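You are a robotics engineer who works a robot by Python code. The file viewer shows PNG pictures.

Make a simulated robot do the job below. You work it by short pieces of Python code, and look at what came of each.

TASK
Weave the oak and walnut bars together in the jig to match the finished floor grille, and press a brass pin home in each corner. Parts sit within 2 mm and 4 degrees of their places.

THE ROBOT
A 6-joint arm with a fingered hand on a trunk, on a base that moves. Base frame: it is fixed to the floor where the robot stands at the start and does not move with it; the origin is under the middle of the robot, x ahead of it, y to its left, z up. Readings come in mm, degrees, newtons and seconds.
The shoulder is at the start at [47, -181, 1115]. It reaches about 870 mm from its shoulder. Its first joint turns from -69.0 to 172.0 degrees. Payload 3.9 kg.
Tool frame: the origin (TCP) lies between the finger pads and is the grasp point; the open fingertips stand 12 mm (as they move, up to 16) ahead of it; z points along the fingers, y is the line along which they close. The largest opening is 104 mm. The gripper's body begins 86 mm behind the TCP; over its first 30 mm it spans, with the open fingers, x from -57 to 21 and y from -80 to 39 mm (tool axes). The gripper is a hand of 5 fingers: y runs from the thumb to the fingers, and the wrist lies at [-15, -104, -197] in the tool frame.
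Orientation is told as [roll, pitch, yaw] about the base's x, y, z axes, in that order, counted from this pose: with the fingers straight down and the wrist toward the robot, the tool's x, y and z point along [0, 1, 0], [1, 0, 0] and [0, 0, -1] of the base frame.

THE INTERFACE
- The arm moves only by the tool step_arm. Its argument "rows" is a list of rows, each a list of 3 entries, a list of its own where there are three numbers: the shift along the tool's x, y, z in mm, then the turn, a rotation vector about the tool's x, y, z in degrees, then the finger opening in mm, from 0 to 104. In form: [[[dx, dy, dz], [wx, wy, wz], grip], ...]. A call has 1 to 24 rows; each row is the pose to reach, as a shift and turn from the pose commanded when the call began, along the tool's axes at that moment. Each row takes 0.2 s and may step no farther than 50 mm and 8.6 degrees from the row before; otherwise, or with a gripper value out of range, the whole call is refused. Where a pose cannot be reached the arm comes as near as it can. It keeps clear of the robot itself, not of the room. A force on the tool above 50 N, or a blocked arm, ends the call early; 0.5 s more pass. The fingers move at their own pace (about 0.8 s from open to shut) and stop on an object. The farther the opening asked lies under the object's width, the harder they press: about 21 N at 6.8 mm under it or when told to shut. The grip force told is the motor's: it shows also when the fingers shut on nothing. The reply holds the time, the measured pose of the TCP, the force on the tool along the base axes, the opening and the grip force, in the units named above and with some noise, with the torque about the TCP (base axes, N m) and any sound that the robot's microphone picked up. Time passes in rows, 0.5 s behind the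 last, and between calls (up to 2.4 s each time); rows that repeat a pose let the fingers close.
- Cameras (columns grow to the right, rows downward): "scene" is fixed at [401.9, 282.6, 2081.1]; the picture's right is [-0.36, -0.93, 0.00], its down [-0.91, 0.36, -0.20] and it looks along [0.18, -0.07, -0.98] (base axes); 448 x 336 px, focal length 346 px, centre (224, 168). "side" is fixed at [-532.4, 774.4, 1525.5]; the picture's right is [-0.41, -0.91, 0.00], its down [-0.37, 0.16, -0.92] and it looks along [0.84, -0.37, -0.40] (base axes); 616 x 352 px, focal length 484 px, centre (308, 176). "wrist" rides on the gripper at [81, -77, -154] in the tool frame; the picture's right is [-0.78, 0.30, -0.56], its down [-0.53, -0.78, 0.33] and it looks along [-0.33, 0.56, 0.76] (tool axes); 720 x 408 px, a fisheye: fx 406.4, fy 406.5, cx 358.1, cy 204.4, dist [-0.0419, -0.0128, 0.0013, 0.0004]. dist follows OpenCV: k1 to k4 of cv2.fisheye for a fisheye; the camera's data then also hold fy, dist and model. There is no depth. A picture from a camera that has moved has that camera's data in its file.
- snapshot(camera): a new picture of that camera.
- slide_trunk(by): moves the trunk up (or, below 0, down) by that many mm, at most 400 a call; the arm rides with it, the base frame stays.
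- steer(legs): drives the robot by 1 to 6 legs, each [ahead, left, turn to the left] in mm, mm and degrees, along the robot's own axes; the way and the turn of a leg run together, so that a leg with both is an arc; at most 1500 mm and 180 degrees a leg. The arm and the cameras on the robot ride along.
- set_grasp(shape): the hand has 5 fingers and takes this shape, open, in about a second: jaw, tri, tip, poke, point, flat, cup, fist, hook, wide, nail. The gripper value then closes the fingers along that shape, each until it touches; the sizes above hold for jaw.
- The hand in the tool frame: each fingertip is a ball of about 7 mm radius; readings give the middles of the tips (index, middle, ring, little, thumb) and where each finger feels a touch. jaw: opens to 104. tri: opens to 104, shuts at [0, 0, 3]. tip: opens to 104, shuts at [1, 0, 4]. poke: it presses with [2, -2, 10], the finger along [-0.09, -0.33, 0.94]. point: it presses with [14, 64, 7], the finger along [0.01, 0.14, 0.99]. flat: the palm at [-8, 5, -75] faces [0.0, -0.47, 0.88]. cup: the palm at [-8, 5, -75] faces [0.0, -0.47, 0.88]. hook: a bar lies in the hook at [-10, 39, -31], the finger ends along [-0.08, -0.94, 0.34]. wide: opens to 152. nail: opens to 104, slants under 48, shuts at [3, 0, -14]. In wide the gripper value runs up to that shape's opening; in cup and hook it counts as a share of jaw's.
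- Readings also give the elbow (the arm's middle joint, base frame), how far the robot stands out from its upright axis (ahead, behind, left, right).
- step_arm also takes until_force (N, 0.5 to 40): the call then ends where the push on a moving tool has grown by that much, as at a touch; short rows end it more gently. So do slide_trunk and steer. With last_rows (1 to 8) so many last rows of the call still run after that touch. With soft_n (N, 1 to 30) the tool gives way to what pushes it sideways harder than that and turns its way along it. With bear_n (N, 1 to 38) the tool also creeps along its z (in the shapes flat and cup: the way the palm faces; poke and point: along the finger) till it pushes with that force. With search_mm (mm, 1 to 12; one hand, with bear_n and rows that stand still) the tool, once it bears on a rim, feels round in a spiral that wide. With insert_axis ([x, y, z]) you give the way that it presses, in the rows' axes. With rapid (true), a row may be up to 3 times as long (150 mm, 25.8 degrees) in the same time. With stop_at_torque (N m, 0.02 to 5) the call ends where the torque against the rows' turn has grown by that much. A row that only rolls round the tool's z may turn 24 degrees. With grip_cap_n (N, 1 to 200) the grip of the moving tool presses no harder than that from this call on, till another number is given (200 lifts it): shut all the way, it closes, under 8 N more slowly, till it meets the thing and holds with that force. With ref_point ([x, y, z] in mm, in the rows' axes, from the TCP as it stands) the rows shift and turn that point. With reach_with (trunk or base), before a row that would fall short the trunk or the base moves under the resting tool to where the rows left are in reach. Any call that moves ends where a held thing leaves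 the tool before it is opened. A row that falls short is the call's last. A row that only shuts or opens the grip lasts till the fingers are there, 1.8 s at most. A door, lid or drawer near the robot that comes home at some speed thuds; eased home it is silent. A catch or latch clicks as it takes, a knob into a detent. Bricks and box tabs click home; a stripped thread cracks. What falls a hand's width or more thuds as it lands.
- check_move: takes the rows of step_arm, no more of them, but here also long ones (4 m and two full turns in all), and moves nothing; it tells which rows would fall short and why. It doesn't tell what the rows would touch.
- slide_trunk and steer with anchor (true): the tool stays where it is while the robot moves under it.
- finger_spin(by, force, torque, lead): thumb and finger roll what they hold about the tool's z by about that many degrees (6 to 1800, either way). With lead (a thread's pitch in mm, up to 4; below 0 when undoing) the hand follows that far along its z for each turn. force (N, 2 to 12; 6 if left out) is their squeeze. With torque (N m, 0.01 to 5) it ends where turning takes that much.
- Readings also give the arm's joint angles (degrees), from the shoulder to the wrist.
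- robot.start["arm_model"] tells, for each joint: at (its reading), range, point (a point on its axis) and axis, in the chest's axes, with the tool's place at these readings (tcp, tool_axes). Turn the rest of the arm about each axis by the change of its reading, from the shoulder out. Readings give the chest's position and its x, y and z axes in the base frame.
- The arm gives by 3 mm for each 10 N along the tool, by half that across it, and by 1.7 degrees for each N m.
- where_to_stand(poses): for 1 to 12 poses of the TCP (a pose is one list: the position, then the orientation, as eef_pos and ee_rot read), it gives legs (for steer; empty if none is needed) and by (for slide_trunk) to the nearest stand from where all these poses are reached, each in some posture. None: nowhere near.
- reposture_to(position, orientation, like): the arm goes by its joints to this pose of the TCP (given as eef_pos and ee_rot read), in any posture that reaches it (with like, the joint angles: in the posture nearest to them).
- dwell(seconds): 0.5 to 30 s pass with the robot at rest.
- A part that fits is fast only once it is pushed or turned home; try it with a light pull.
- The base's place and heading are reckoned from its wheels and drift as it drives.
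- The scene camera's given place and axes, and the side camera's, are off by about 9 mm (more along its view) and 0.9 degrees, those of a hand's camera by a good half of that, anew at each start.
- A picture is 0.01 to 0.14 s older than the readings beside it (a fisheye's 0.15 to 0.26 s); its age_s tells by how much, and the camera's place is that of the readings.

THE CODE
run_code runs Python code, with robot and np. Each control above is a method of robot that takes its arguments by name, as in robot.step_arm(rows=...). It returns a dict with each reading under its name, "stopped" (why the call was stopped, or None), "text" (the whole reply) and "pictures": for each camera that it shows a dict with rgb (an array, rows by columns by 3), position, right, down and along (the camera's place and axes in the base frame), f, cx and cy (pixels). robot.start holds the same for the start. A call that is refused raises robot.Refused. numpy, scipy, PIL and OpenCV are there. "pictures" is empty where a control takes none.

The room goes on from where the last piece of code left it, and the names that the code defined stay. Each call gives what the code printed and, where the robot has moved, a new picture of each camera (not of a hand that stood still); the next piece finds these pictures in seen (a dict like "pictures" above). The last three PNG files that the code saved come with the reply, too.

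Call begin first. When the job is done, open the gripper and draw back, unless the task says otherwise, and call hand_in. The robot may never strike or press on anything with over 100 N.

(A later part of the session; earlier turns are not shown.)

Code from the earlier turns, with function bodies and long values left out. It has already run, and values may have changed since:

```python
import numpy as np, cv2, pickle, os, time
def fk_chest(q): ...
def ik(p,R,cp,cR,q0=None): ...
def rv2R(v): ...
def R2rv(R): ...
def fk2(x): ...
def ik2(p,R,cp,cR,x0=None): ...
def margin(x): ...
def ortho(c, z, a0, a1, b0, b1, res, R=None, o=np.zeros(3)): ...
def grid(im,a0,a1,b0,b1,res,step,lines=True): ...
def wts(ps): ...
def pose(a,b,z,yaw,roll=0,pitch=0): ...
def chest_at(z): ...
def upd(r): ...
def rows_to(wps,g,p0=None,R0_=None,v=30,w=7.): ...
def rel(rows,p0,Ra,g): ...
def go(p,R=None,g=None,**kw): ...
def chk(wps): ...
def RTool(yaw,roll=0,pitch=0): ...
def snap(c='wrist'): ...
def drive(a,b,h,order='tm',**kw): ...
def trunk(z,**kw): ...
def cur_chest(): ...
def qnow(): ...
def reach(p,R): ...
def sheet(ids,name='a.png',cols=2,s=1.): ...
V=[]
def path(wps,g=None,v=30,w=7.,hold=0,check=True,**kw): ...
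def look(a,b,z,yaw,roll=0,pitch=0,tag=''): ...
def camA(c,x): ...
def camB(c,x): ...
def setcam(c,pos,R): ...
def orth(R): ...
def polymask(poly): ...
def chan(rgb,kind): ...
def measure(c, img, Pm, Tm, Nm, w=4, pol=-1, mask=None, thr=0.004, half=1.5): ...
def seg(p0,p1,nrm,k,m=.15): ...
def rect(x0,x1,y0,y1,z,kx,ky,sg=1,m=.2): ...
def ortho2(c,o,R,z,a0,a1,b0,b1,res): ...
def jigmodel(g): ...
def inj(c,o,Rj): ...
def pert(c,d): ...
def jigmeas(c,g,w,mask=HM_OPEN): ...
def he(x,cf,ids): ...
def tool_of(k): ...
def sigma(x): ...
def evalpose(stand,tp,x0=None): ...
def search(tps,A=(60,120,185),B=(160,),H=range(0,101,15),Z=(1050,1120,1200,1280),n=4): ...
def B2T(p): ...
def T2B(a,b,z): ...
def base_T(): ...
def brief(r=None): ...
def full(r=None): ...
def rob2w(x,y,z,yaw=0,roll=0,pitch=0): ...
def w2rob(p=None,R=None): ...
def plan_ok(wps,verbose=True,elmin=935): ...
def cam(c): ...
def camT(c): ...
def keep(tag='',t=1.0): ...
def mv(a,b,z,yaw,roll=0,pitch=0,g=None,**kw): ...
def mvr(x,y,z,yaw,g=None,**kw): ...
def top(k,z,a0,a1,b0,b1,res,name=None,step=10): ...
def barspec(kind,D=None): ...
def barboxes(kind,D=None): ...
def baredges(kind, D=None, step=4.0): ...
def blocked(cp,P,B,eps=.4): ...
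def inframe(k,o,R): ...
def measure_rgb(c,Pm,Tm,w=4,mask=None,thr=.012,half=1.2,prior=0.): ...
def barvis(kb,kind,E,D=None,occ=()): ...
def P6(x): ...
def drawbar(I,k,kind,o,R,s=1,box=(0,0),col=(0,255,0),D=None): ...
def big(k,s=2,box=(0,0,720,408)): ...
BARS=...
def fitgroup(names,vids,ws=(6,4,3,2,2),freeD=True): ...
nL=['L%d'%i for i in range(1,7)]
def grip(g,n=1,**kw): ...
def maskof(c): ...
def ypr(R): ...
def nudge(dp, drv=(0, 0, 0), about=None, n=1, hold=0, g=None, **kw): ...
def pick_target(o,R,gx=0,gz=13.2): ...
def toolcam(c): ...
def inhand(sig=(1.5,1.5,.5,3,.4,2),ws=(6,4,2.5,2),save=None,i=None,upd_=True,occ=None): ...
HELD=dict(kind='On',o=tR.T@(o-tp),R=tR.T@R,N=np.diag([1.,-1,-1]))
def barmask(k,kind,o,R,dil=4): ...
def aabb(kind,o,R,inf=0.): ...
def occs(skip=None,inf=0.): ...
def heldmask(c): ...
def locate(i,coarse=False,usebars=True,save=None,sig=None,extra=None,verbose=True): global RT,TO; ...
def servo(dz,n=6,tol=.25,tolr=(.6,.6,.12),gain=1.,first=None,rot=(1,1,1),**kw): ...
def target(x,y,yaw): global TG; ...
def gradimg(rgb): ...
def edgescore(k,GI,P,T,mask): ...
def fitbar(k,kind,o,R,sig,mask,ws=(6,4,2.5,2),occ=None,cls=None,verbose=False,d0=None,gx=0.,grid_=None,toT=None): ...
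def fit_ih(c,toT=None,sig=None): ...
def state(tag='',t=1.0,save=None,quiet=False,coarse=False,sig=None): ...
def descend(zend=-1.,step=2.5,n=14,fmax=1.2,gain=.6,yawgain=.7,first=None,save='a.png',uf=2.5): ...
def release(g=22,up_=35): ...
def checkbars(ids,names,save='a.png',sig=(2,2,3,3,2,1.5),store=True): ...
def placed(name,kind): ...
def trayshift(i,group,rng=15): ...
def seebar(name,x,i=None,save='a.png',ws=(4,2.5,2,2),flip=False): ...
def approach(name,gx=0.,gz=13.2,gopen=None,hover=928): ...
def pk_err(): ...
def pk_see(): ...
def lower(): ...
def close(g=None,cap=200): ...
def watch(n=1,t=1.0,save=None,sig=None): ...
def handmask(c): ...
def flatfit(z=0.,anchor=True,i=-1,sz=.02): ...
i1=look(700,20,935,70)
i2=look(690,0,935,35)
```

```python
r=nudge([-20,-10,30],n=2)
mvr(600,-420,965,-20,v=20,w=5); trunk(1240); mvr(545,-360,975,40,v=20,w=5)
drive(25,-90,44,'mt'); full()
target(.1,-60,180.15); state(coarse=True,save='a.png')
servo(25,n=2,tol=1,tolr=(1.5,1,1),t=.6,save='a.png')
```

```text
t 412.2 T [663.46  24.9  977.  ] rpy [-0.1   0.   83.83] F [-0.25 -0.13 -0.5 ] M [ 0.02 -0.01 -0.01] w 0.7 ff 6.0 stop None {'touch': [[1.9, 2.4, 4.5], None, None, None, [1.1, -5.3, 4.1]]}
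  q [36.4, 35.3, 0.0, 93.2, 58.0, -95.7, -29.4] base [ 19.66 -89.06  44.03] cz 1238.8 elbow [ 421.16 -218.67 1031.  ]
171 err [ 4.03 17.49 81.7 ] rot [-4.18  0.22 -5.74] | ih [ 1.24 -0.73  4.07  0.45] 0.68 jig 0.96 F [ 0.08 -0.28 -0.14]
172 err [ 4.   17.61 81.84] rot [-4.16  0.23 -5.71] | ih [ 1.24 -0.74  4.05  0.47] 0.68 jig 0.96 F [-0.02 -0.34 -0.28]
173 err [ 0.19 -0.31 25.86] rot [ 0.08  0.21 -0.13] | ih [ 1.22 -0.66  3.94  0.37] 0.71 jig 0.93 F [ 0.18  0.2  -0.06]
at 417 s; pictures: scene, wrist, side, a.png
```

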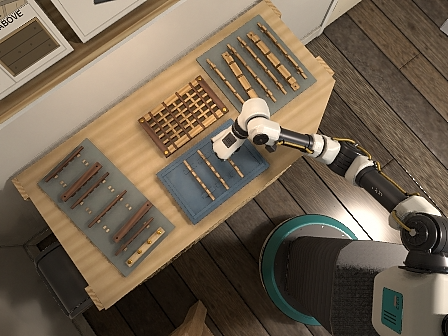

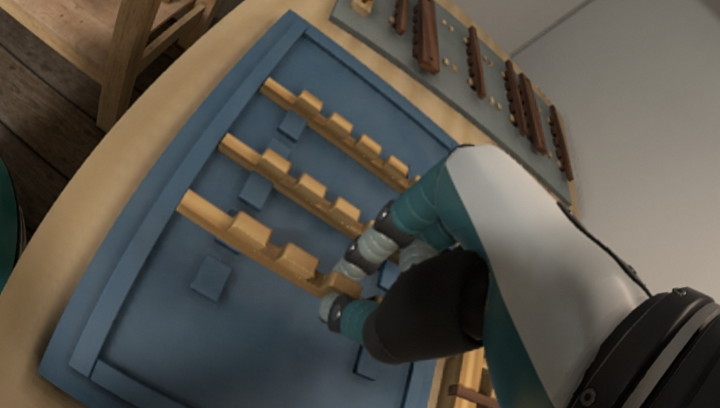

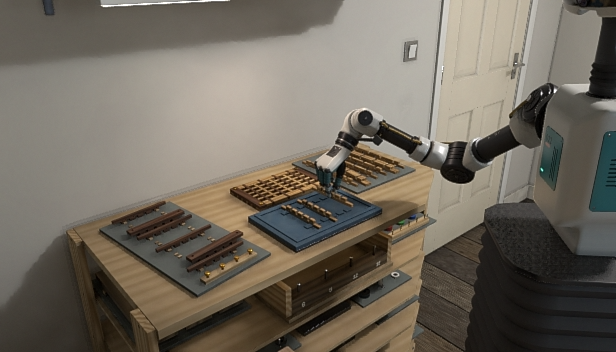

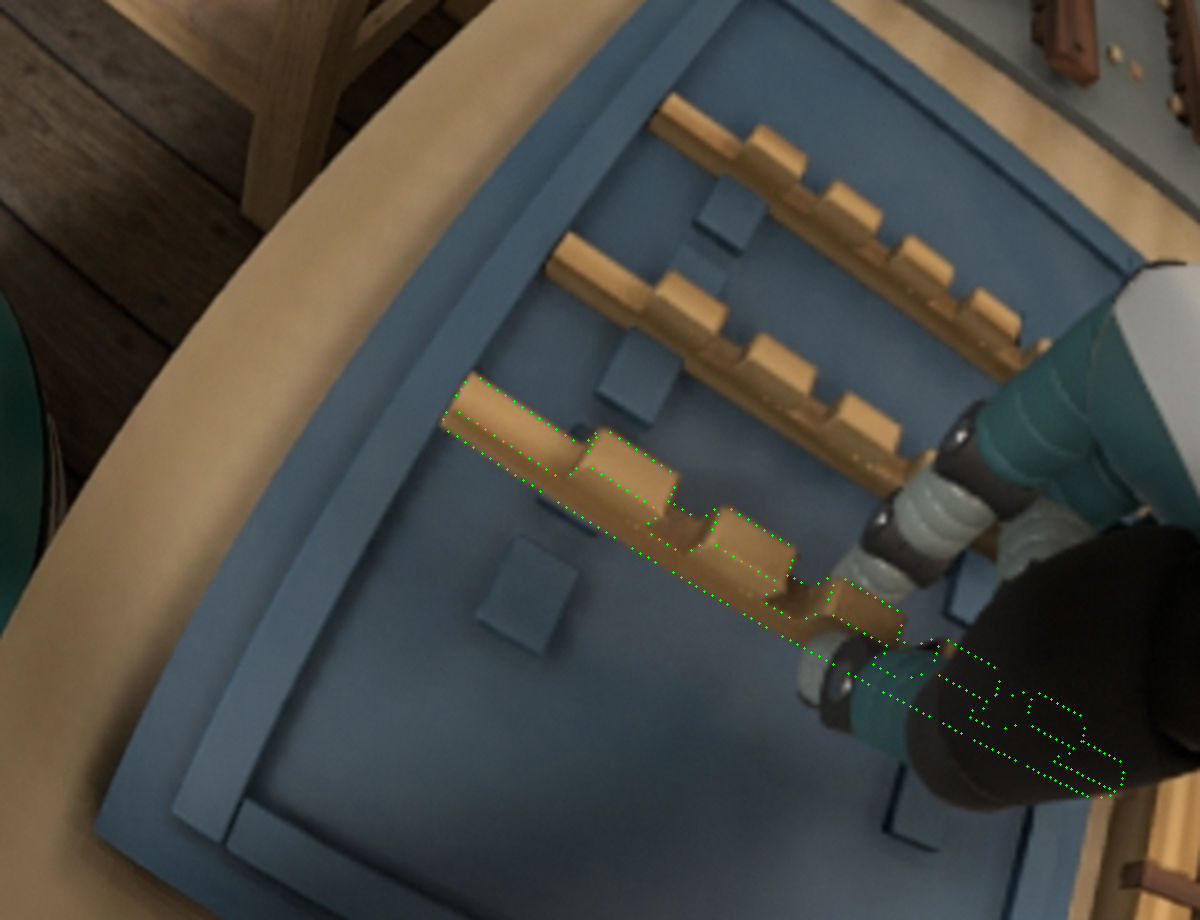

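```python
fr=servo(6.5,n=10,tol=.35,tolr=(1.5,.6,.35),t=.6)
if fr is not None:
    r=nudge([-fr[0][0]*.5,-fr[0][1]*.5,-fr[0][2]-4.5],until_force=2.5); print(r['stopped'])
    descend(step=1.5); flatfit()
```

```text
174 err [ 0.22 -0.29 25.86] rot [ 0.06  0.22 -0.13] | ih [ 1.24 -0.68  3.95  0.37] 0.7 jig 0.95 F [ 0.09 -0.04  0.05]
175 err [-0.28 -0.65  5.94] rot [ 0.48  0.26 -0.27] | ih [ 1.21 -0.49  3.58  0.23] 0.8 jig 0.94 F [-0.13 -0.25  0.28]
176 err [0.06 0.56 6.21] rot [ 0.43  0.19 -0.27] | ih [ 1.22 -0.48  3.6   0.23] 0.82 jig 0.94 F [ 0.1  -0.36 -0.1 ]
177 err [0.01 0.27 7.11] rot [0.47 0.37 0.26] | ih [ 1.22 -0.49  3.59  0.24] 0.82 jig 0.92 F [ 0.45 -0.01 -0.1 ]
None
178 err [0.01 0.62 1.35] rot [ 0.13  0.38 -1.05] | ih [ 0.91 -1.15  3.92 -1.06] 0.84 jig 0.9 F [ 0.07 -0.18 -0.42]
179 err [ 0.03  0.43 -0.59] rot [ 0.75  0.48 -0.55] | ih [ 1.03 -1.22  3.27 -1.08] 0.83 jig 0.92 F [-0.25 -0.   -0.19]
180 err [ 0.07  0.09 -0.6 ] rot [ 1.46  0.55 -0.24] | ih [ 1.   -0.9   2.58 -1.26] 0.86 jig 0.92 F [ 0.01  0.53 -0.02]
181 err [ 0.19  0.38 -1.28] rot [0.99 0.53 0.  ] | ih [ 0.72 -1.37  3.06 -1.01] 0.81 jig 0.92 F [-0.38  0.93  2.31]
   flat [-0.04 -0.34  0.  ] [ 1.09  0.   -0.32] 0.8
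at 429 s; pictures: scene, wrist, side, a.png
```

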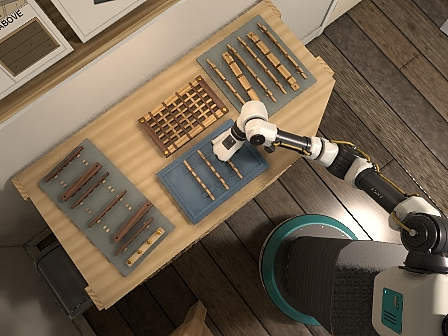

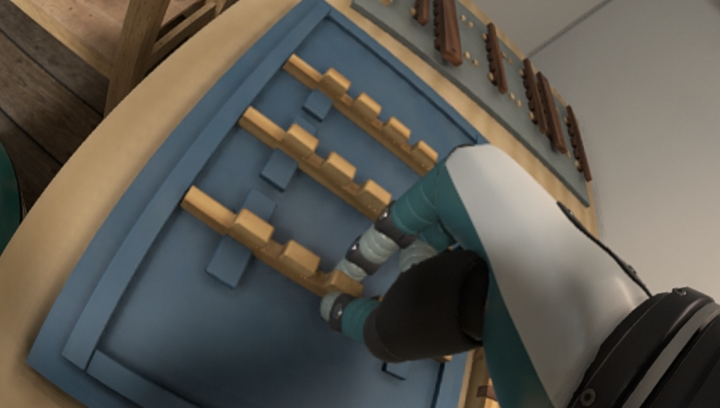

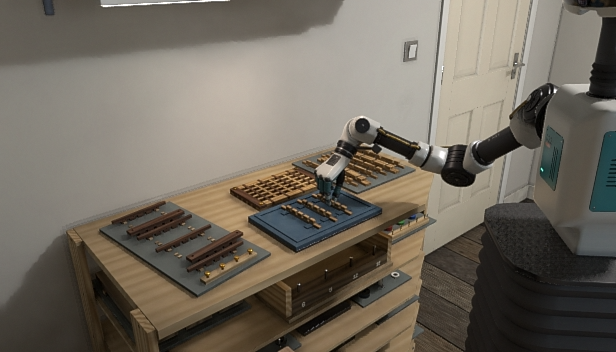

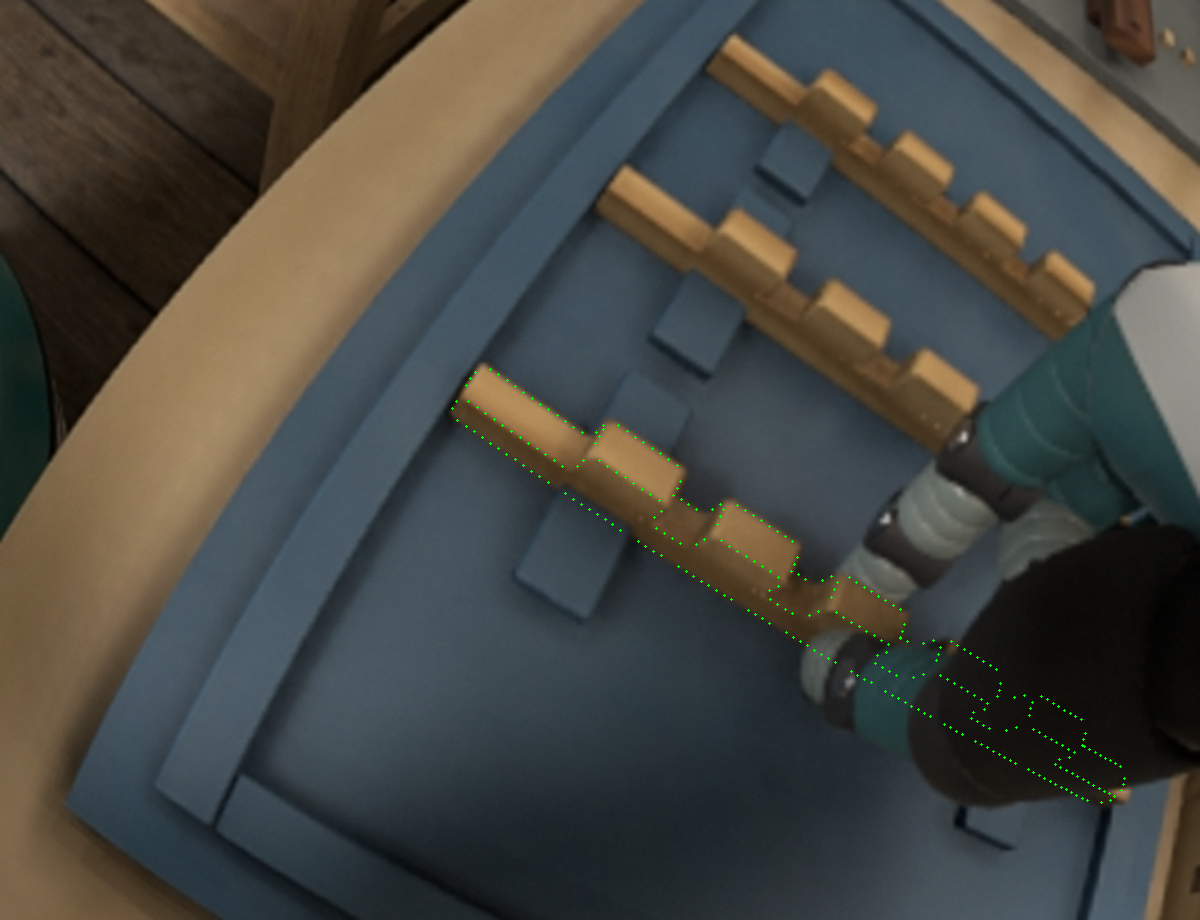

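```python
release(); target(0,-60,180); placed('O-60','On')
i1=look(700,-20,945,70); i2=look(690,-40,945,35)
checkbars([i1,i2],['O+60','O0','O-60'])
for n in nL:
    x=BARS[n][1]; print(n,np.array(x)); search([(x[0]-13,x[1],885,90+x[3]),(x[0],x[1],960,90+x[3])],A=(140,175),B=[x[1]-d for d in (40,90,140,190)],H=range(35,71,10),Z=(1240,),n=2)
```

```text
t 430.9 T [656.06   8.1  892.5 ] rpy [ 0.2  -4.4  91.26] F [-0.16 -0.16 -0.1 ] M [ 0.02  0.02 -0.02] w 23.6 ff 0.1 stop None {'mean force': [-0.03, 0.3, -0.1]}
O+60 free [0.37 0.28 0.03] rot [ 1.13 -0.08  0.17] n408 0.88 | flat [0.38 0.08] 0.23 0.86
O0 free [ 0.15 -0.    0.12] rot [ 0.34 -0.15  0.16] n406 0.87 | flat [ 0.16 -0.01] 0.22 0.86
O-60 free [ 0.36 -0.17  0.16] rot [ 0.16 -0.15 -0.01] n269 0.85 | flat [ 0.38 -0.16] 0.02 0.86
L1 [ 854.98 -171.58  866.92   -0.22]
   25.9 (175, np.float64(-361.5750398977141), 55, 1240) [{'m': 34, 'j': 4, 'sg': 69, 'body': 134, 'tab': 87}, {'m': 26, 'j': 4, 'sg': 66, 'body': 154, 'tab': 116}]
   25.5 (175, np.float64(-311.5750398977141), 55, 1240) [{'m': 38, 'j': 4, 'sg': 63, 'body': 152, 'tab': 101}, {'m': 31, 'j': 4, 'sg': 58, 'body': 170, 'tab': 130}]
L2 [ 835.22 -221.1   867.13   -6.6 ]
   29.3 (175, np.float64(-411.096199463806), 55, 1240) [{'m': 37, 'j': 4, 'sg': 76, 'body': 127, 'tab': 74}, {'m': 29, 'j': 4, 'sg': 69, 'body': 148, 'tab': 103}]
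   28.3 (140, np.float64(-411.096199463806), 55, 1240) [{'m': 36, 'j': 4, 'sg': 69, 'body': 134, 'tab': 88}, {'m': 28, 'j': 4, 'sg': 66, 'body': 153, 'tab': 117}]
L3 [ 854.68 -267.74  866.92   -0.15]
   25.9 (175, np.float64(-457.743009001903), 55, 1240) [{'m': 34, 'j': 4, 'sg': 69, 'body': 134, 'tab': 87}, {'m': 26, 'j': 4, 'sg': 66, 'body': 153, 'tab': 116}]
   25.5 (175, np.float64(-407.743009001903), 55, 1240) [{'m': 38, 'j': 4, 'sg': 63, 'body': 152, 'tab': 101}, {'m': 31, 'j': 4, 'sg': 58, 'body': 170, 'tab': 130}]
L4 [ 854.48 -316.    866.83   -0.18]
   25.9 (175, np.float64(-505.9992017076228), 55, 1240) [{'m': 34, 'j': 4, 'sg': 70, 'body': 134, 'tab': 87}, {'m': 26, 'j': 4, 'sg': 66, 'body': 153, 'tab': 116}]
   25.5 (175, np.float64(-455.9992017076228), 55, 1240) [{'m': 38, 'j': 4, 'sg': 64, 'body': 152, 'tab': 101}, {'m': 31, 'j': 4, 'sg': 58, 'body': 170, 'tab': 130}]
L5 [ 841.77 -360.35  867.04   -0.17]
   26.4 (175, np.float64(-550.3462980627426), 55, 1240) [{'m': 34, 'j': 4, 'sg': 72, 'body': 132, 'tab': 82}, {'m': 26, 'j': 4, 'sg': 67, 'body': 152, 'tab': 110}]
   25.7 (175, np.float64(-400.3462980627425), 45, 1240) [{'m': 33, 'j': 4, 'sg': 66, 'body': 147, 'tab': 94}, {'m': 26, 'j': 4, 'sg': 60, 'body': 165, 'tab': 122}]
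L6 [ 854.72 -412.46  867.05   -0.14]
   25.9 (175, np.float64(-602.4605310846707), 55, 1240) [{'m': 34, 'j': 4, 'sg': 69, 'body': 134, 'tab': 87}, {'m': 26, 'j': 4, 'sg': 66, 'body': 153, 'tab': 116}]
   25.5 (175, np.float64(-552.4605310846707), 55, 1240) [{'m': 38, 'j': 4, 'sg': 63, 'body': 152, 'tab': 101}, {'m': 31, 'j': 4, 'sg': 58, 'body': 170, 'tab': 130}]
at 437 s; pictures: scene, wrist, side, a.png
```

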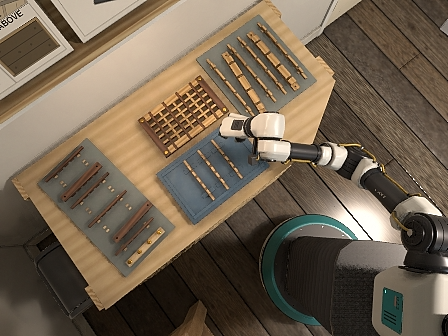

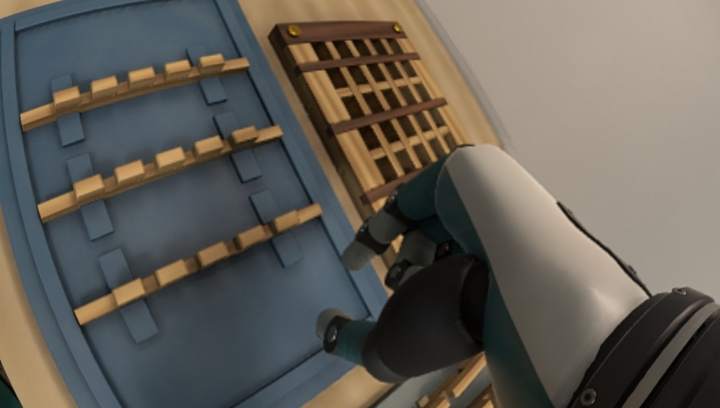

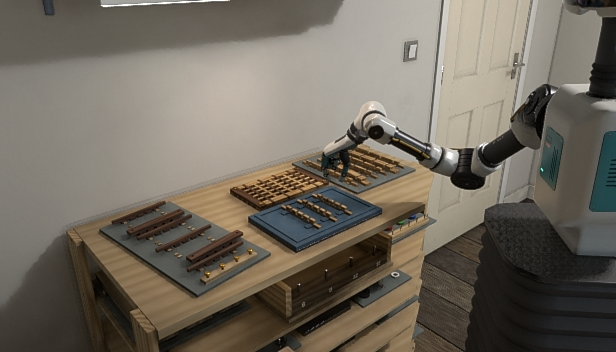

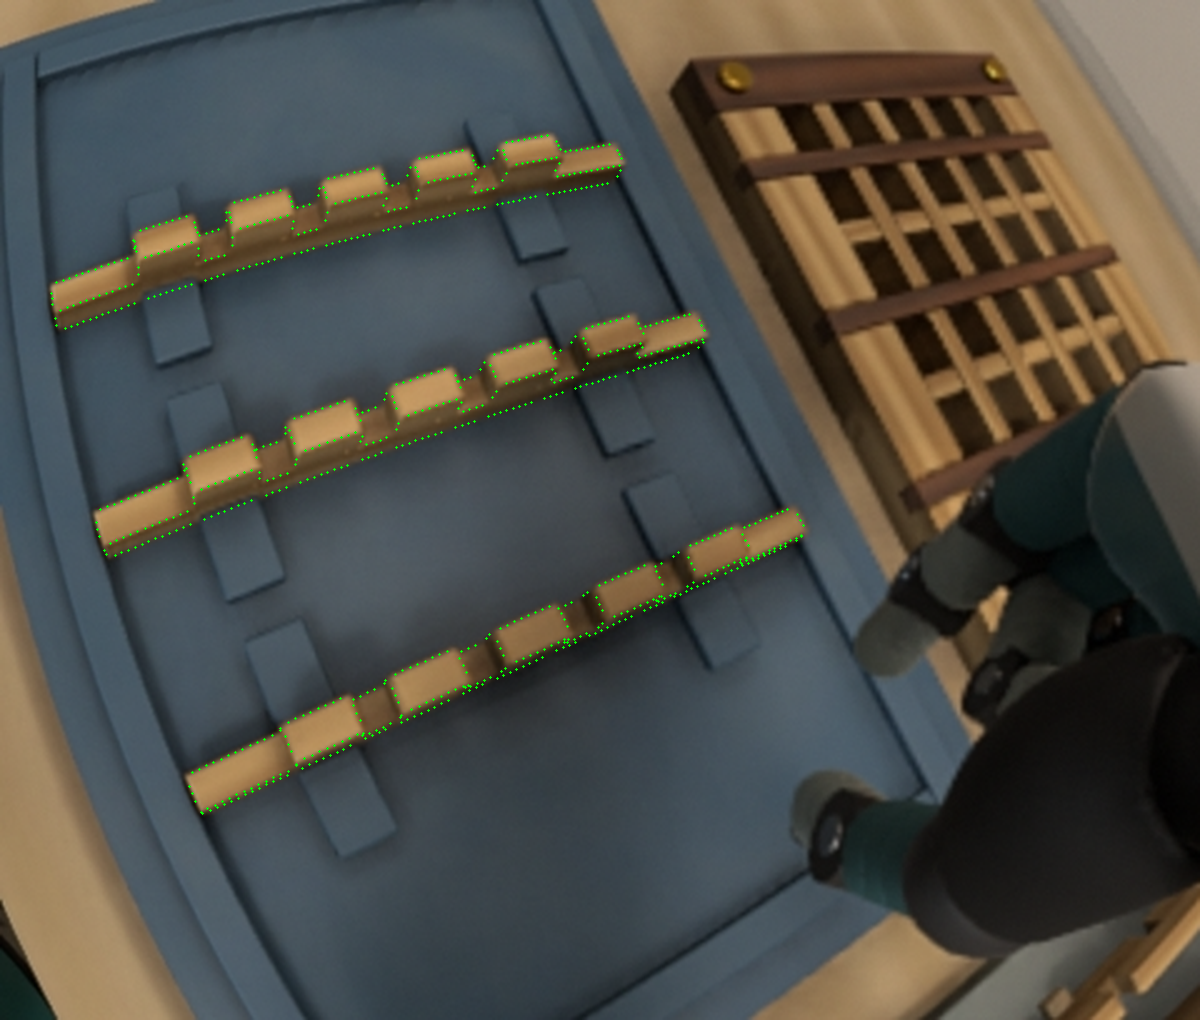

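```python
mvr(540,-380,975,25)
drive(165,-400,55,'tm'); full()
approach('L2',gx=-14,gopen=36)
```

```text
t 442.3 T [ 787.4  -180.68  973.7 ] rpy [-0.1   0.4  80.24] F [ 0.59  0.86 -0.1 ] M [ 0.    0.   -0.03] w 23.6 ff 0.1 stop None 
  q [32.2, 36.7, 0.0, 97.6, 50.9, -91.0, -15.7] base [ 169.08 -408.78   55.44] cz 1237.5 elbow [ 582.76 -474.8  1024.1 ]
tray shift [0.21 1.   3.5  0.5 ] median 0.107
L2 view 184 bar [ 836.48 -217.88  867.89] 173.7 n 221 0.86 tool [ 849.19 -222.65  926.8 ] [-0.09 -0.14 83.22]
at 444 s; pictures: scene, wrist, side, a.png
```

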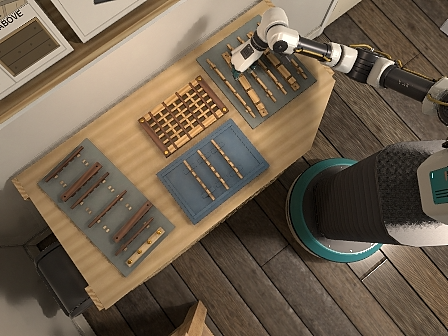

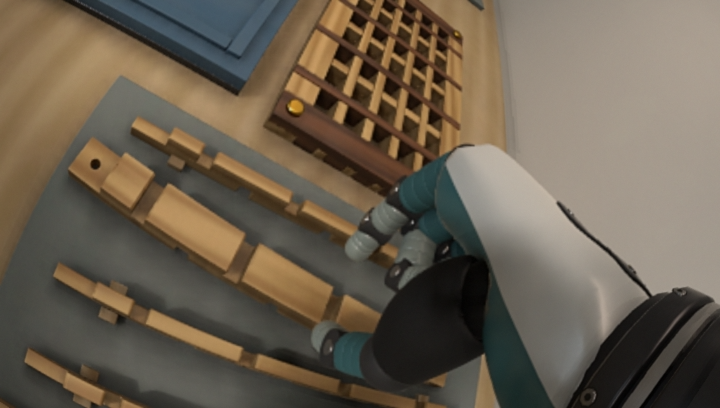

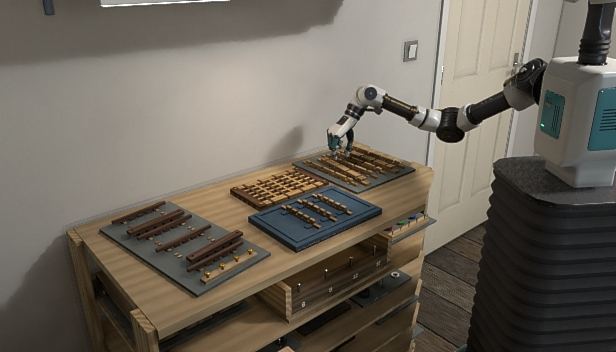

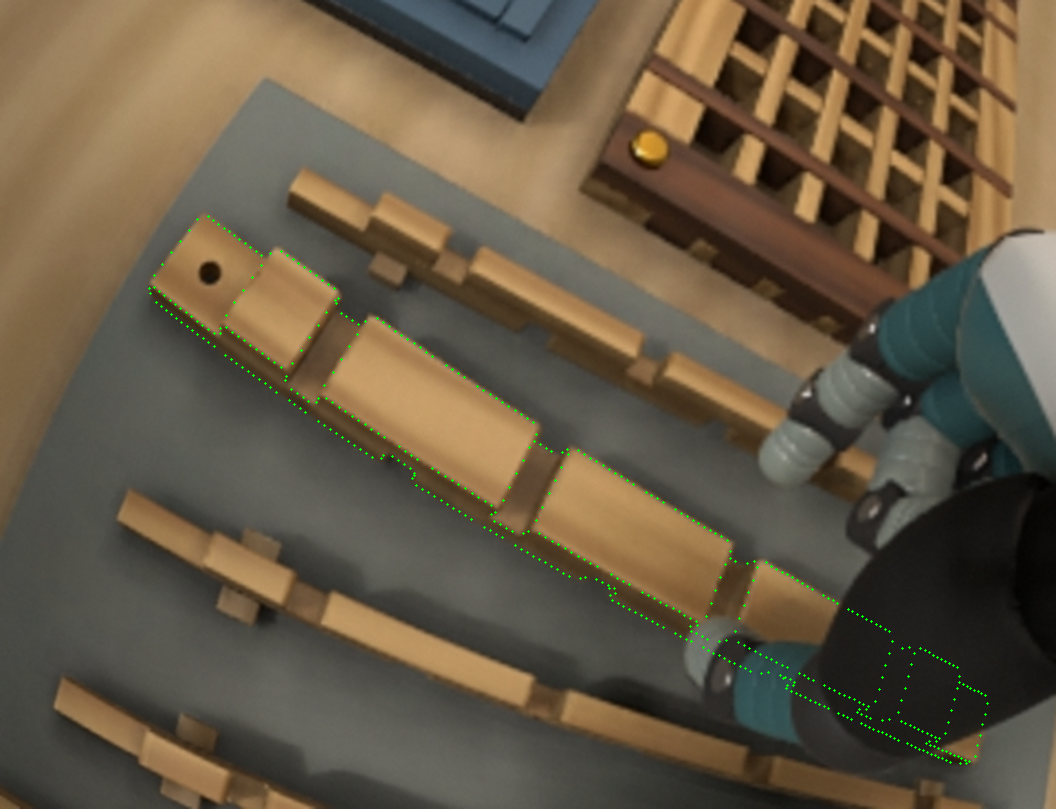

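```python
for n,x in trayshift(len(V)-1,nL).items(): BARS[n]=(BARS[n][0],x)
lower(); close(g=0,cap=9); FREE=(2,2,1,3,2,5); watch(1,.5,sig=FREE)
r=nudge([0,0,7],n=3); watch(8,1.,save='a.png',sig=FREE)
```

```text
tray shift [0.21 1.   3.5  0.5 ] median 0.107
L2 view 185 bar [ 836.62 -218.12  867.8 ] 173.64 n 235 0.87 tool [ 850.94 -220.44  906.04] [-0.   -0.12 83.71]
L2 view 186 bar [ 835.05 -219.42  868.13] 173.71 n 241 0.84 tool [ 848.99 -220.83  885.55] [ 0.28  0.26 83.78]
   left [ 0.56 -0.19 -0.61] [ 0.22 -0.34 -0.06]
L2 view 187 bar [ 836.53 -219.05  866.55] 173.64 n 244 0.84 tool [ 851.59 -220.95  883.8 ] [-0.28  0.2  83.72]
   left [-0.56  0.28 -0.44] [ 0.22  0.22 -0.09]
t 453.7 T [ 851.13 -219.28  885.2 ] rpy [-0.3   0.2  83.64] F [0.03 0.41 1.1 ] M [-0.01 -0.01 -0.02] w 18.1 ff 8.9 stop None {'mean force': [-0.2, 0.07, 0.5], 'touch': [[0.6, 11.6, 3.7], None, None, None, [0.2, -12.6, 2.7]]}
454.2 ih [ 0.01 -1.37  0.28  0.27  0.28  0.36] 230 0.87 [-0.8, 17.7, 3.8] [-0.9, -16.7, 3.6] 18.1 9.6 F [ 0.36  0.21 -0.01]
456.2 ih [ 0.05 -1.47  0.09  0.15  2.69  0.31] 227 0.86 [-0.8, 17.7, 3.8] [-0.9, -16.7, 3.6] 18.1 8.7 F [ 0.01 -0.08 -0.57]
457.2 ih [ 0.04 -1.47  0.11  0.15  2.67  0.33] 226 0.86 [-0.8, 17.7, 3.8] [-0.9, -16.7, 3.6] 18.1 9.2 F [ 0.19 -0.12 -0.83]
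458.2 ih [ 0.04 -1.47  0.11  0.12  2.68  0.33] 225 0.88 [-0.8, 17.7, 3.8] [-0.9, -16.7, 3.6] 18.1 9.3 F [-0.13  0.04 -0.69]
459.2 ih [ 0.03 -1.46  0.13  0.12  2.68  0.32] 226 0.86 [-0.8, 17.7, 3.8] [-0.9, -16.7, 3.6] 18.1 8.8 F [-0.2  -0.24 -0.78]
460.2 ih [ 0.03 -1.46  0.14  0.12  2.68  0.32] 226 0.87 [-0.8, 17.7, 3.8] [-0.9, -16.7, 3.6] 18.1 8.9 F [ 0.08 -0.24 -0.68]
461.2 ih [-0.43 -1.38  0.33  0.41  2.78  1.99] 218 0.87 [-0.8, 17.7, 3.8] [-0.6, -16.9, 3.6] 17.7 9.3 F [-0.08  0.02 -0.65]
462.2 ih [-0.41 -1.42  0.27  0.37  2.77  2.01] 223 0.86 [-0.8, 17.7, 3.8] [-0.6, -16.9, 3.6] 17.7 9.0 F [ 0.03 -0.08 -0.65]
463.2 ih [-0.25 -1.44  0.2   0.29  2.73  1.46] 223 0.86 [-0.8, 17.7, 3.8] [-0.6, -16.9, 3.6] 17.7 8.8 F [ 0.05 -0.31 -0.64]
at 463 s; pictures: scene, wrist, side, a.png
```

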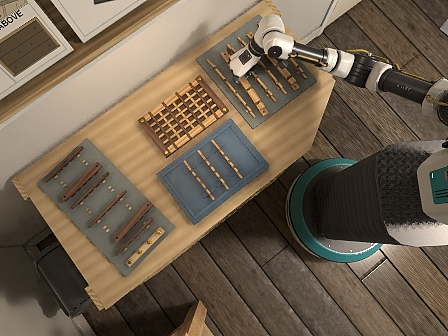

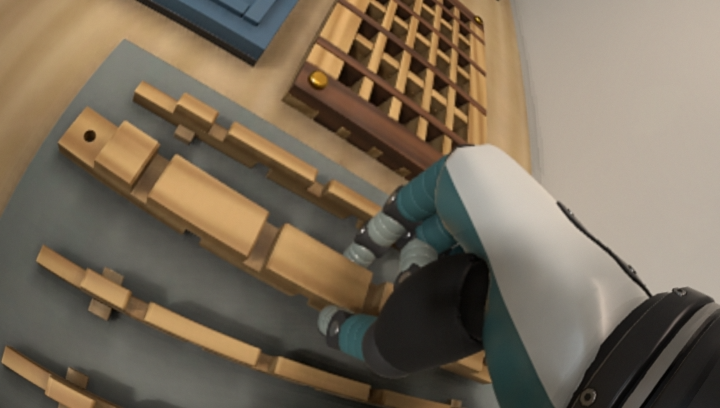

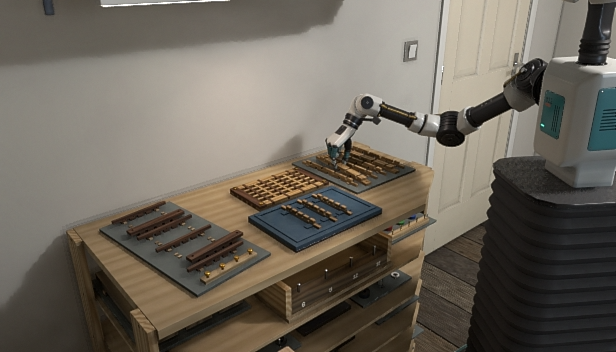

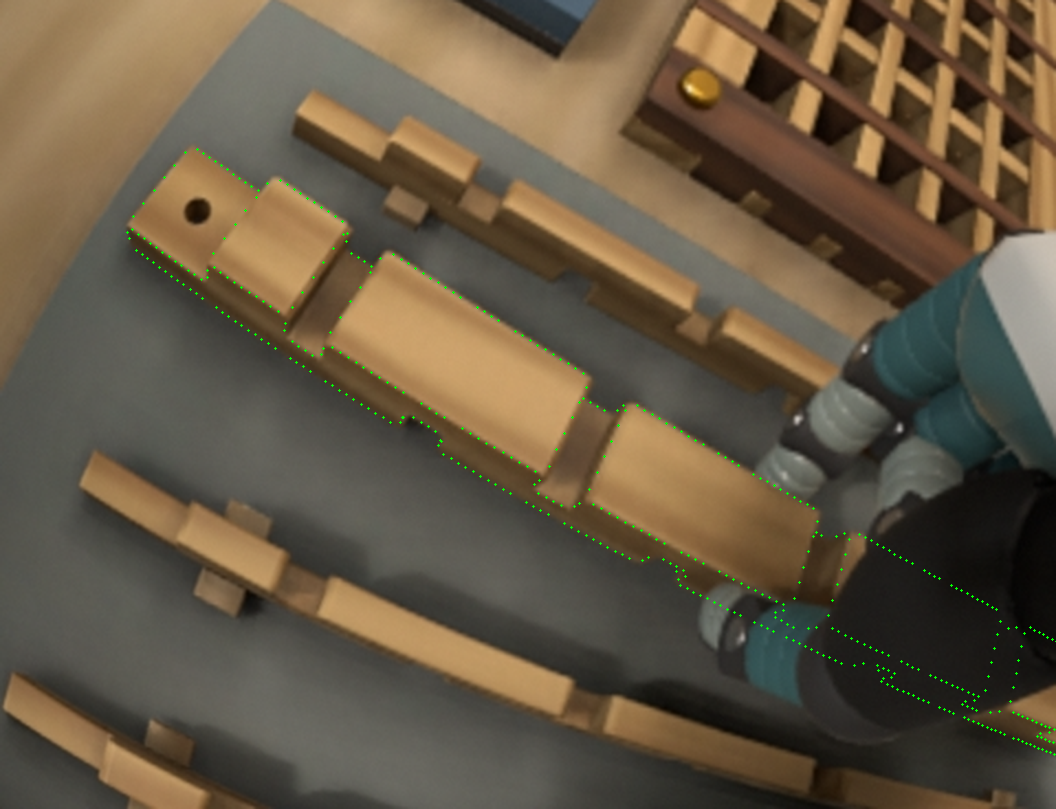

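```python
FREE=(2,2,1,3,5,5)
r=nudge([0,0,5],n=3); watch(3,1.,save='a.png',sig=FREE); brief()
```

```text
465.1 ih [-0.22 -1.43  0.18  0.5   3.65  1.38] 217 0.88 [-0.8, 17.7, 3.8] [-0.6, -16.9, 3.6] 17.7 9.0 F [-0.13 -0.2  -0.6 ]
466.1 ih [-0.23 -1.43  0.2   0.46  3.65  1.38] 220 0.86 [-0.8, 17.7, 3.8] [-0.6, -16.9, 3.6] 17.7 8.3 F [ 0.08  0.26 -0.73]
467.1 ih [-0.23 -1.43  0.2   0.49  3.64  1.38] 217 0.88 [-0.8, 17.7, 3.8] [-0.6, -16.9, 3.6] 17.7 9.5 F [ 0.2   0.01 -0.78]
t 467.1 T [ 850.87 -218.78  895.7 ] rpy [-0.3   0.2  83.74] F [ 0.   -0.32 -0.2 ] M [-0.01 -0.03  0.  ] w 17.7 ff 9.5 stop None {'mean force': [0.19, 0.07, -0.78], 'touch': [[-0.4, 13.4, 3.4], None, None, None, [-0.2, -10.9, 2.7]]}
at 467 s; pictures: scene, wrist, side, a.png
```

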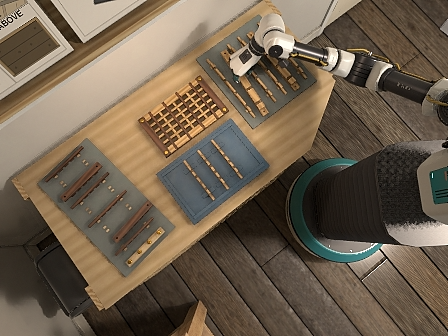

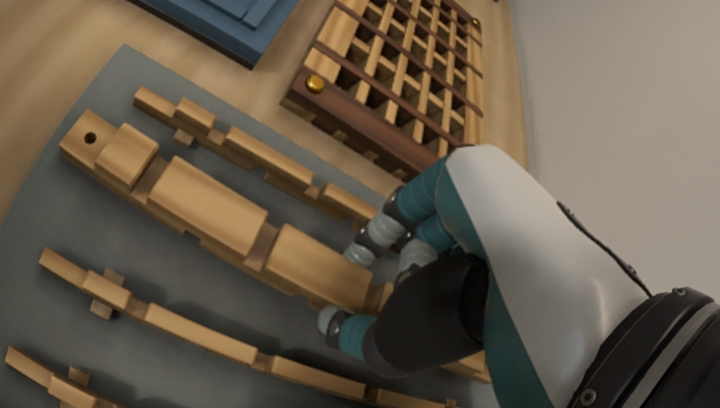

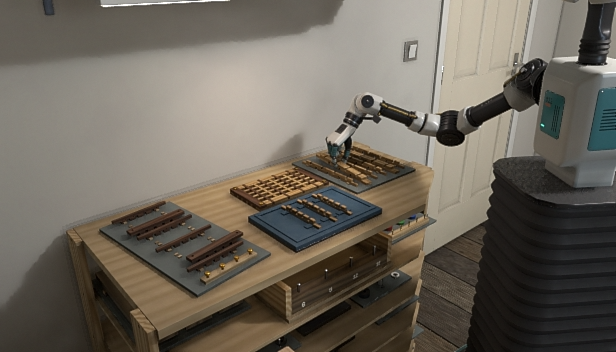

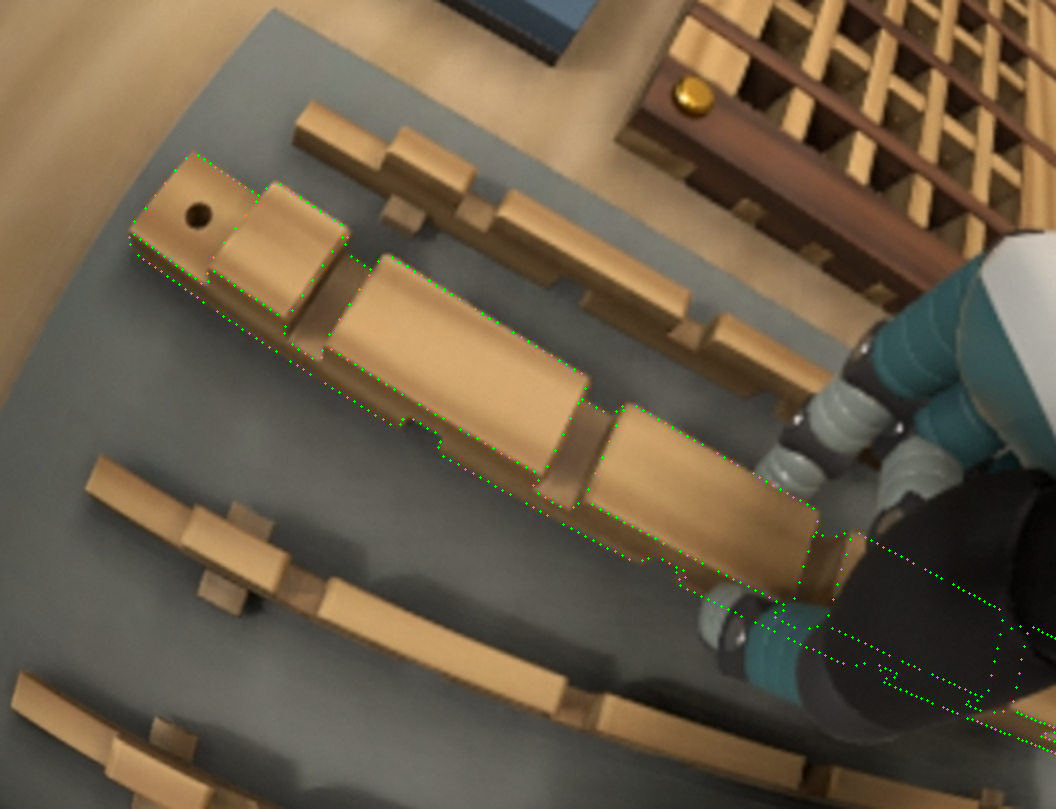

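```python
r=nudge([0,0,8],n=3); watch(3,1.,save='a.png',sig=FREE); brief()
```

```text
469.0 ih [-0.1  -1.58  0.07  0.54  3.43  0.74] 225 0.86 [-0.8, 17.7, 3.8] [0.5, -17.3, 2.4] 17.6 9.4 F [ 0.08  0.04 -0.54]
470.0 ih [-0.04 -1.54  0.16  0.56  3.58  0.71] 223 0.87 [-0.8, 17.7, 3.8] [0.5, -17.3, 2.4] 17.6 9.2 F [ 0.09 -0.11 -0.89]
471.0 ih [-0.05 -1.56  0.12  0.56  3.55  0.72] 227 0.86 [-0.8, 17.7, 3.8] [0.5, -17.3, 2.4] 17.6 8.7 F [ 0.03  0.07 -0.49]
t 471.0 T [ 852.15 -220.03  904.1 ] rpy [-0.3   0.2  83.74] F [-0.64  0.63 -0.9 ] M [ 0.02 -0.02 -0.02] w 17.6 ff 8.7 stop None {'mean force': [0.01, 0.08, -0.49], 'touch': [[-0.5, 13.0, 4.4], None, None, None, [0.1, -10.7, 3.2]]}
at 471 s; pictures: scene, wrist, side, a.png
```

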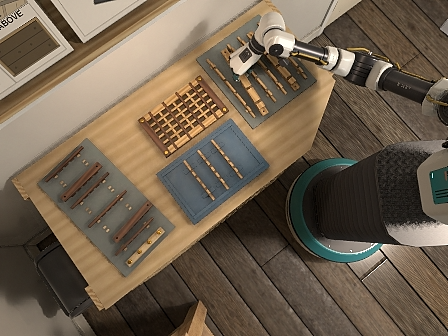

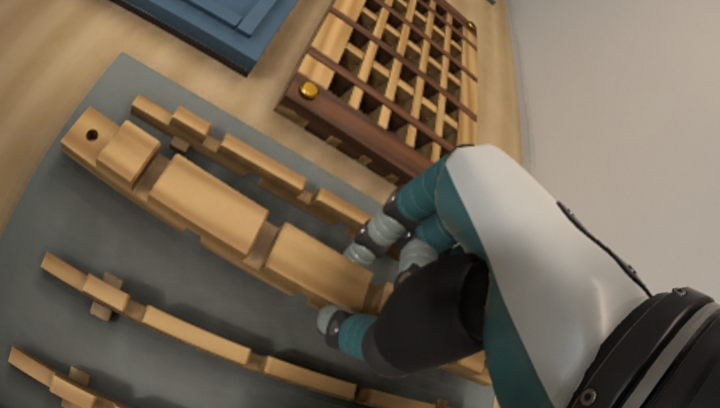

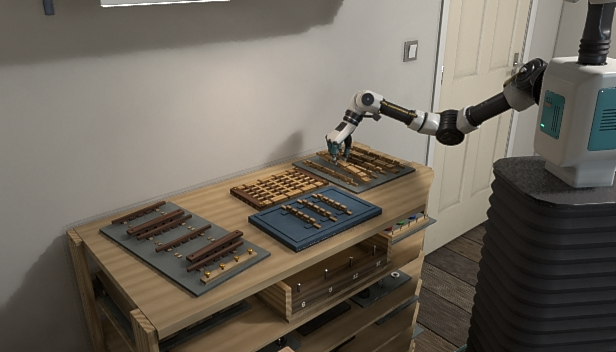

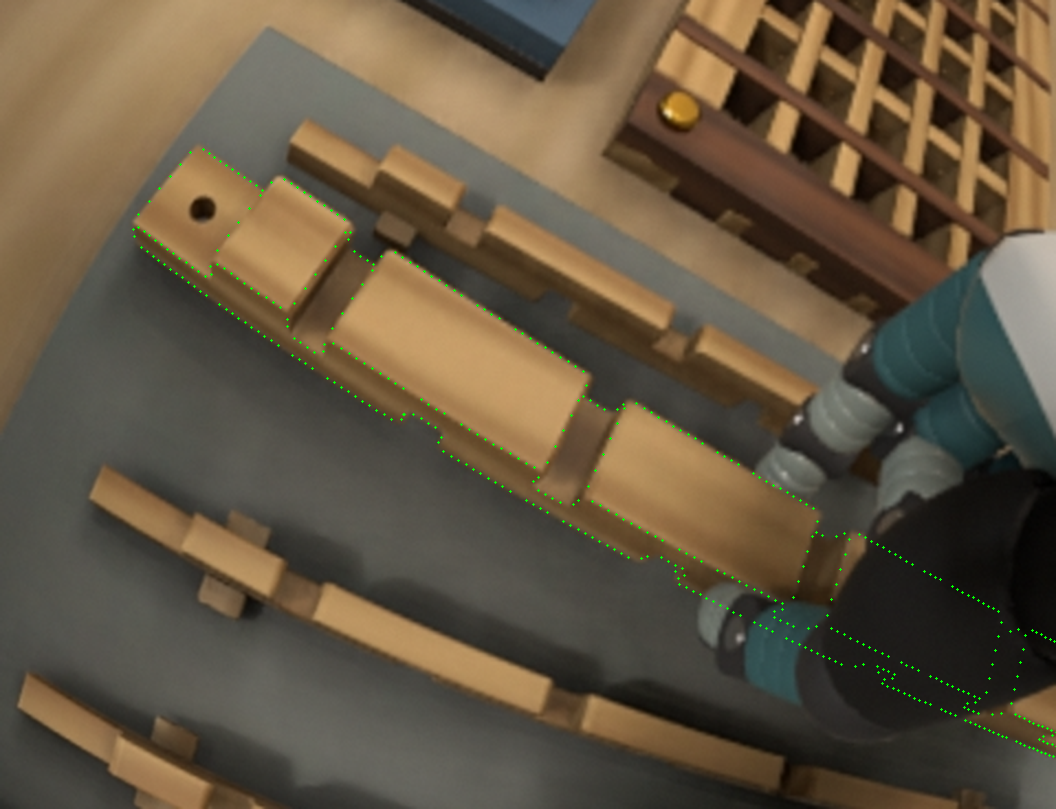

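```python
HELD['a']=(HELD['o'].copy(),HELD['R'].copy()); IHSIG=(2,2,.3,3,3,5)
stL=search([(583,53,895,0,3),(583,53,950,0,3)],A=(-100,-60,-20,20),B=(40,90,140),H=range(30,61,10),Z=(1240,),n=3)
r=nudge([0,0,60],n=4)
mvr(560,-380,970,10,v=15,w=4); watch(1,.5,sig=IHSIG); full()
```

```text
25.9 (-100, 140, 30, 1240) [{'m': 34, 'j': 4, 'sg': 94, 'body': 68, 'tab': 239}, {'m': 26, 'j': 4, 'sg': 86, 'body': 85, 'tab': 219}]
   25.6 (-100, 90, 40, 1240) [{'m': 33, 'j': 4, 'sg': 79, 'body': 94, 'tab': 215}, {'m': 26, 'j': 4, 'sg': 67, 'body': 113, 'tab': 194}]
   22.9 (-100, 40, 40, 1240) [{'m': 31, 'j': 4, 'sg': 92, 'body': 64, 'tab': 216}, {'m': 23, 'j': 4, 'sg': 83, 'body': 82, 'tab': 195}]
474.6 ih [-0.17  0.11  0.17  0.06  0.5   0.2 ] 221 0.78 [-0.8, 17.7, 3.8] [0.5, -17.3, 2.4] 17.6 9.6 F [ 0.41 -0.03 -0.9 ]
t 474.6 T [ 799.16 -164.4   967.8 ] rpy [-0.   -0.3  65.84] F [-0.51  0.69 -0.4 ] M [-0.01  0.    0.01] w 17.6 ff 9.6 stop None {'mean force': [0.4, 0.1, -0.9], 'touch': [[1.4, 13.2, 4.0], None, None, None, [-0.7, -10.7, 2.7]]}
  q [33.1, 30.9, 0.0, 96.5, 36.9, -89.4, -5.1] base [ 169.11 -408.68   55.44] cz 1237.5 elbow [ 567.84 -450.66 1008.9 ]
at 475 s; pictures: scene, wrist, side
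```

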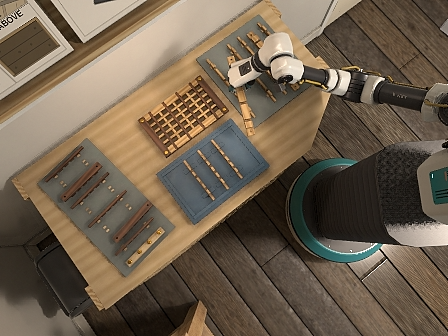

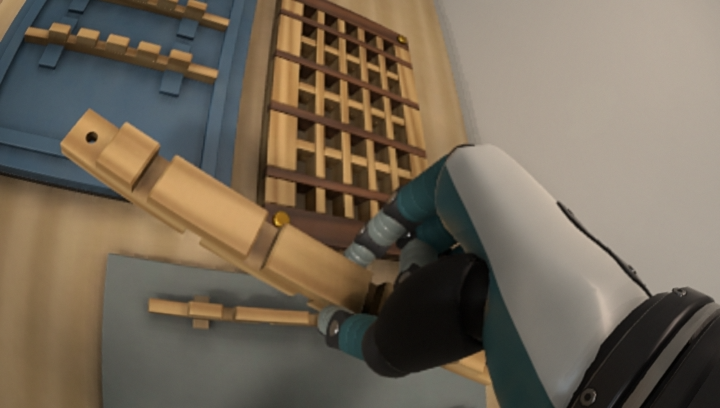

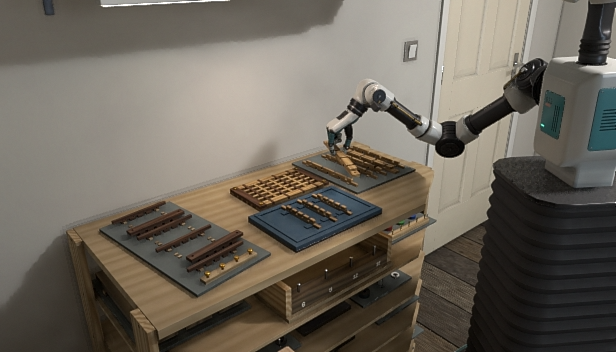

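```python
mvr(535,-415,970,-32,v=15,w=4)
drive(-80,95,36,'mt'); full()
target(-73+.3,0,90); state(coarse=True,save='a.png')
```

```text
t 481.4 T [589.93  92.43 969.2 ] rpy [0.2  0.3  4.94] F [-0.6   0.09 -1.3 ] M [-0.    0.02  0.01] w 17.6 ff 8.9 stop None {'touch': [[0.5, 13.5, 4.6], None, None, None, [-0.5, -10.9, 2.8]]}
  q [31.0, 24.5, 0.0, 99.6, 6.0, -96.2, 28.7] base [-89.04 101.02  36.84] cz 1237.6 elbow [256.5  -41.18 988.7 ]
204 err [12.59 32.3  73.3 ] rot [-3.38  0.61  5.43] | ih [-1.14 -0.17  0.04  0.47] 0.84 jig 0.91 F [ 0.06  0.09 -0.58]
at 482 s; pictures: scene, wrist, side, a.png
```

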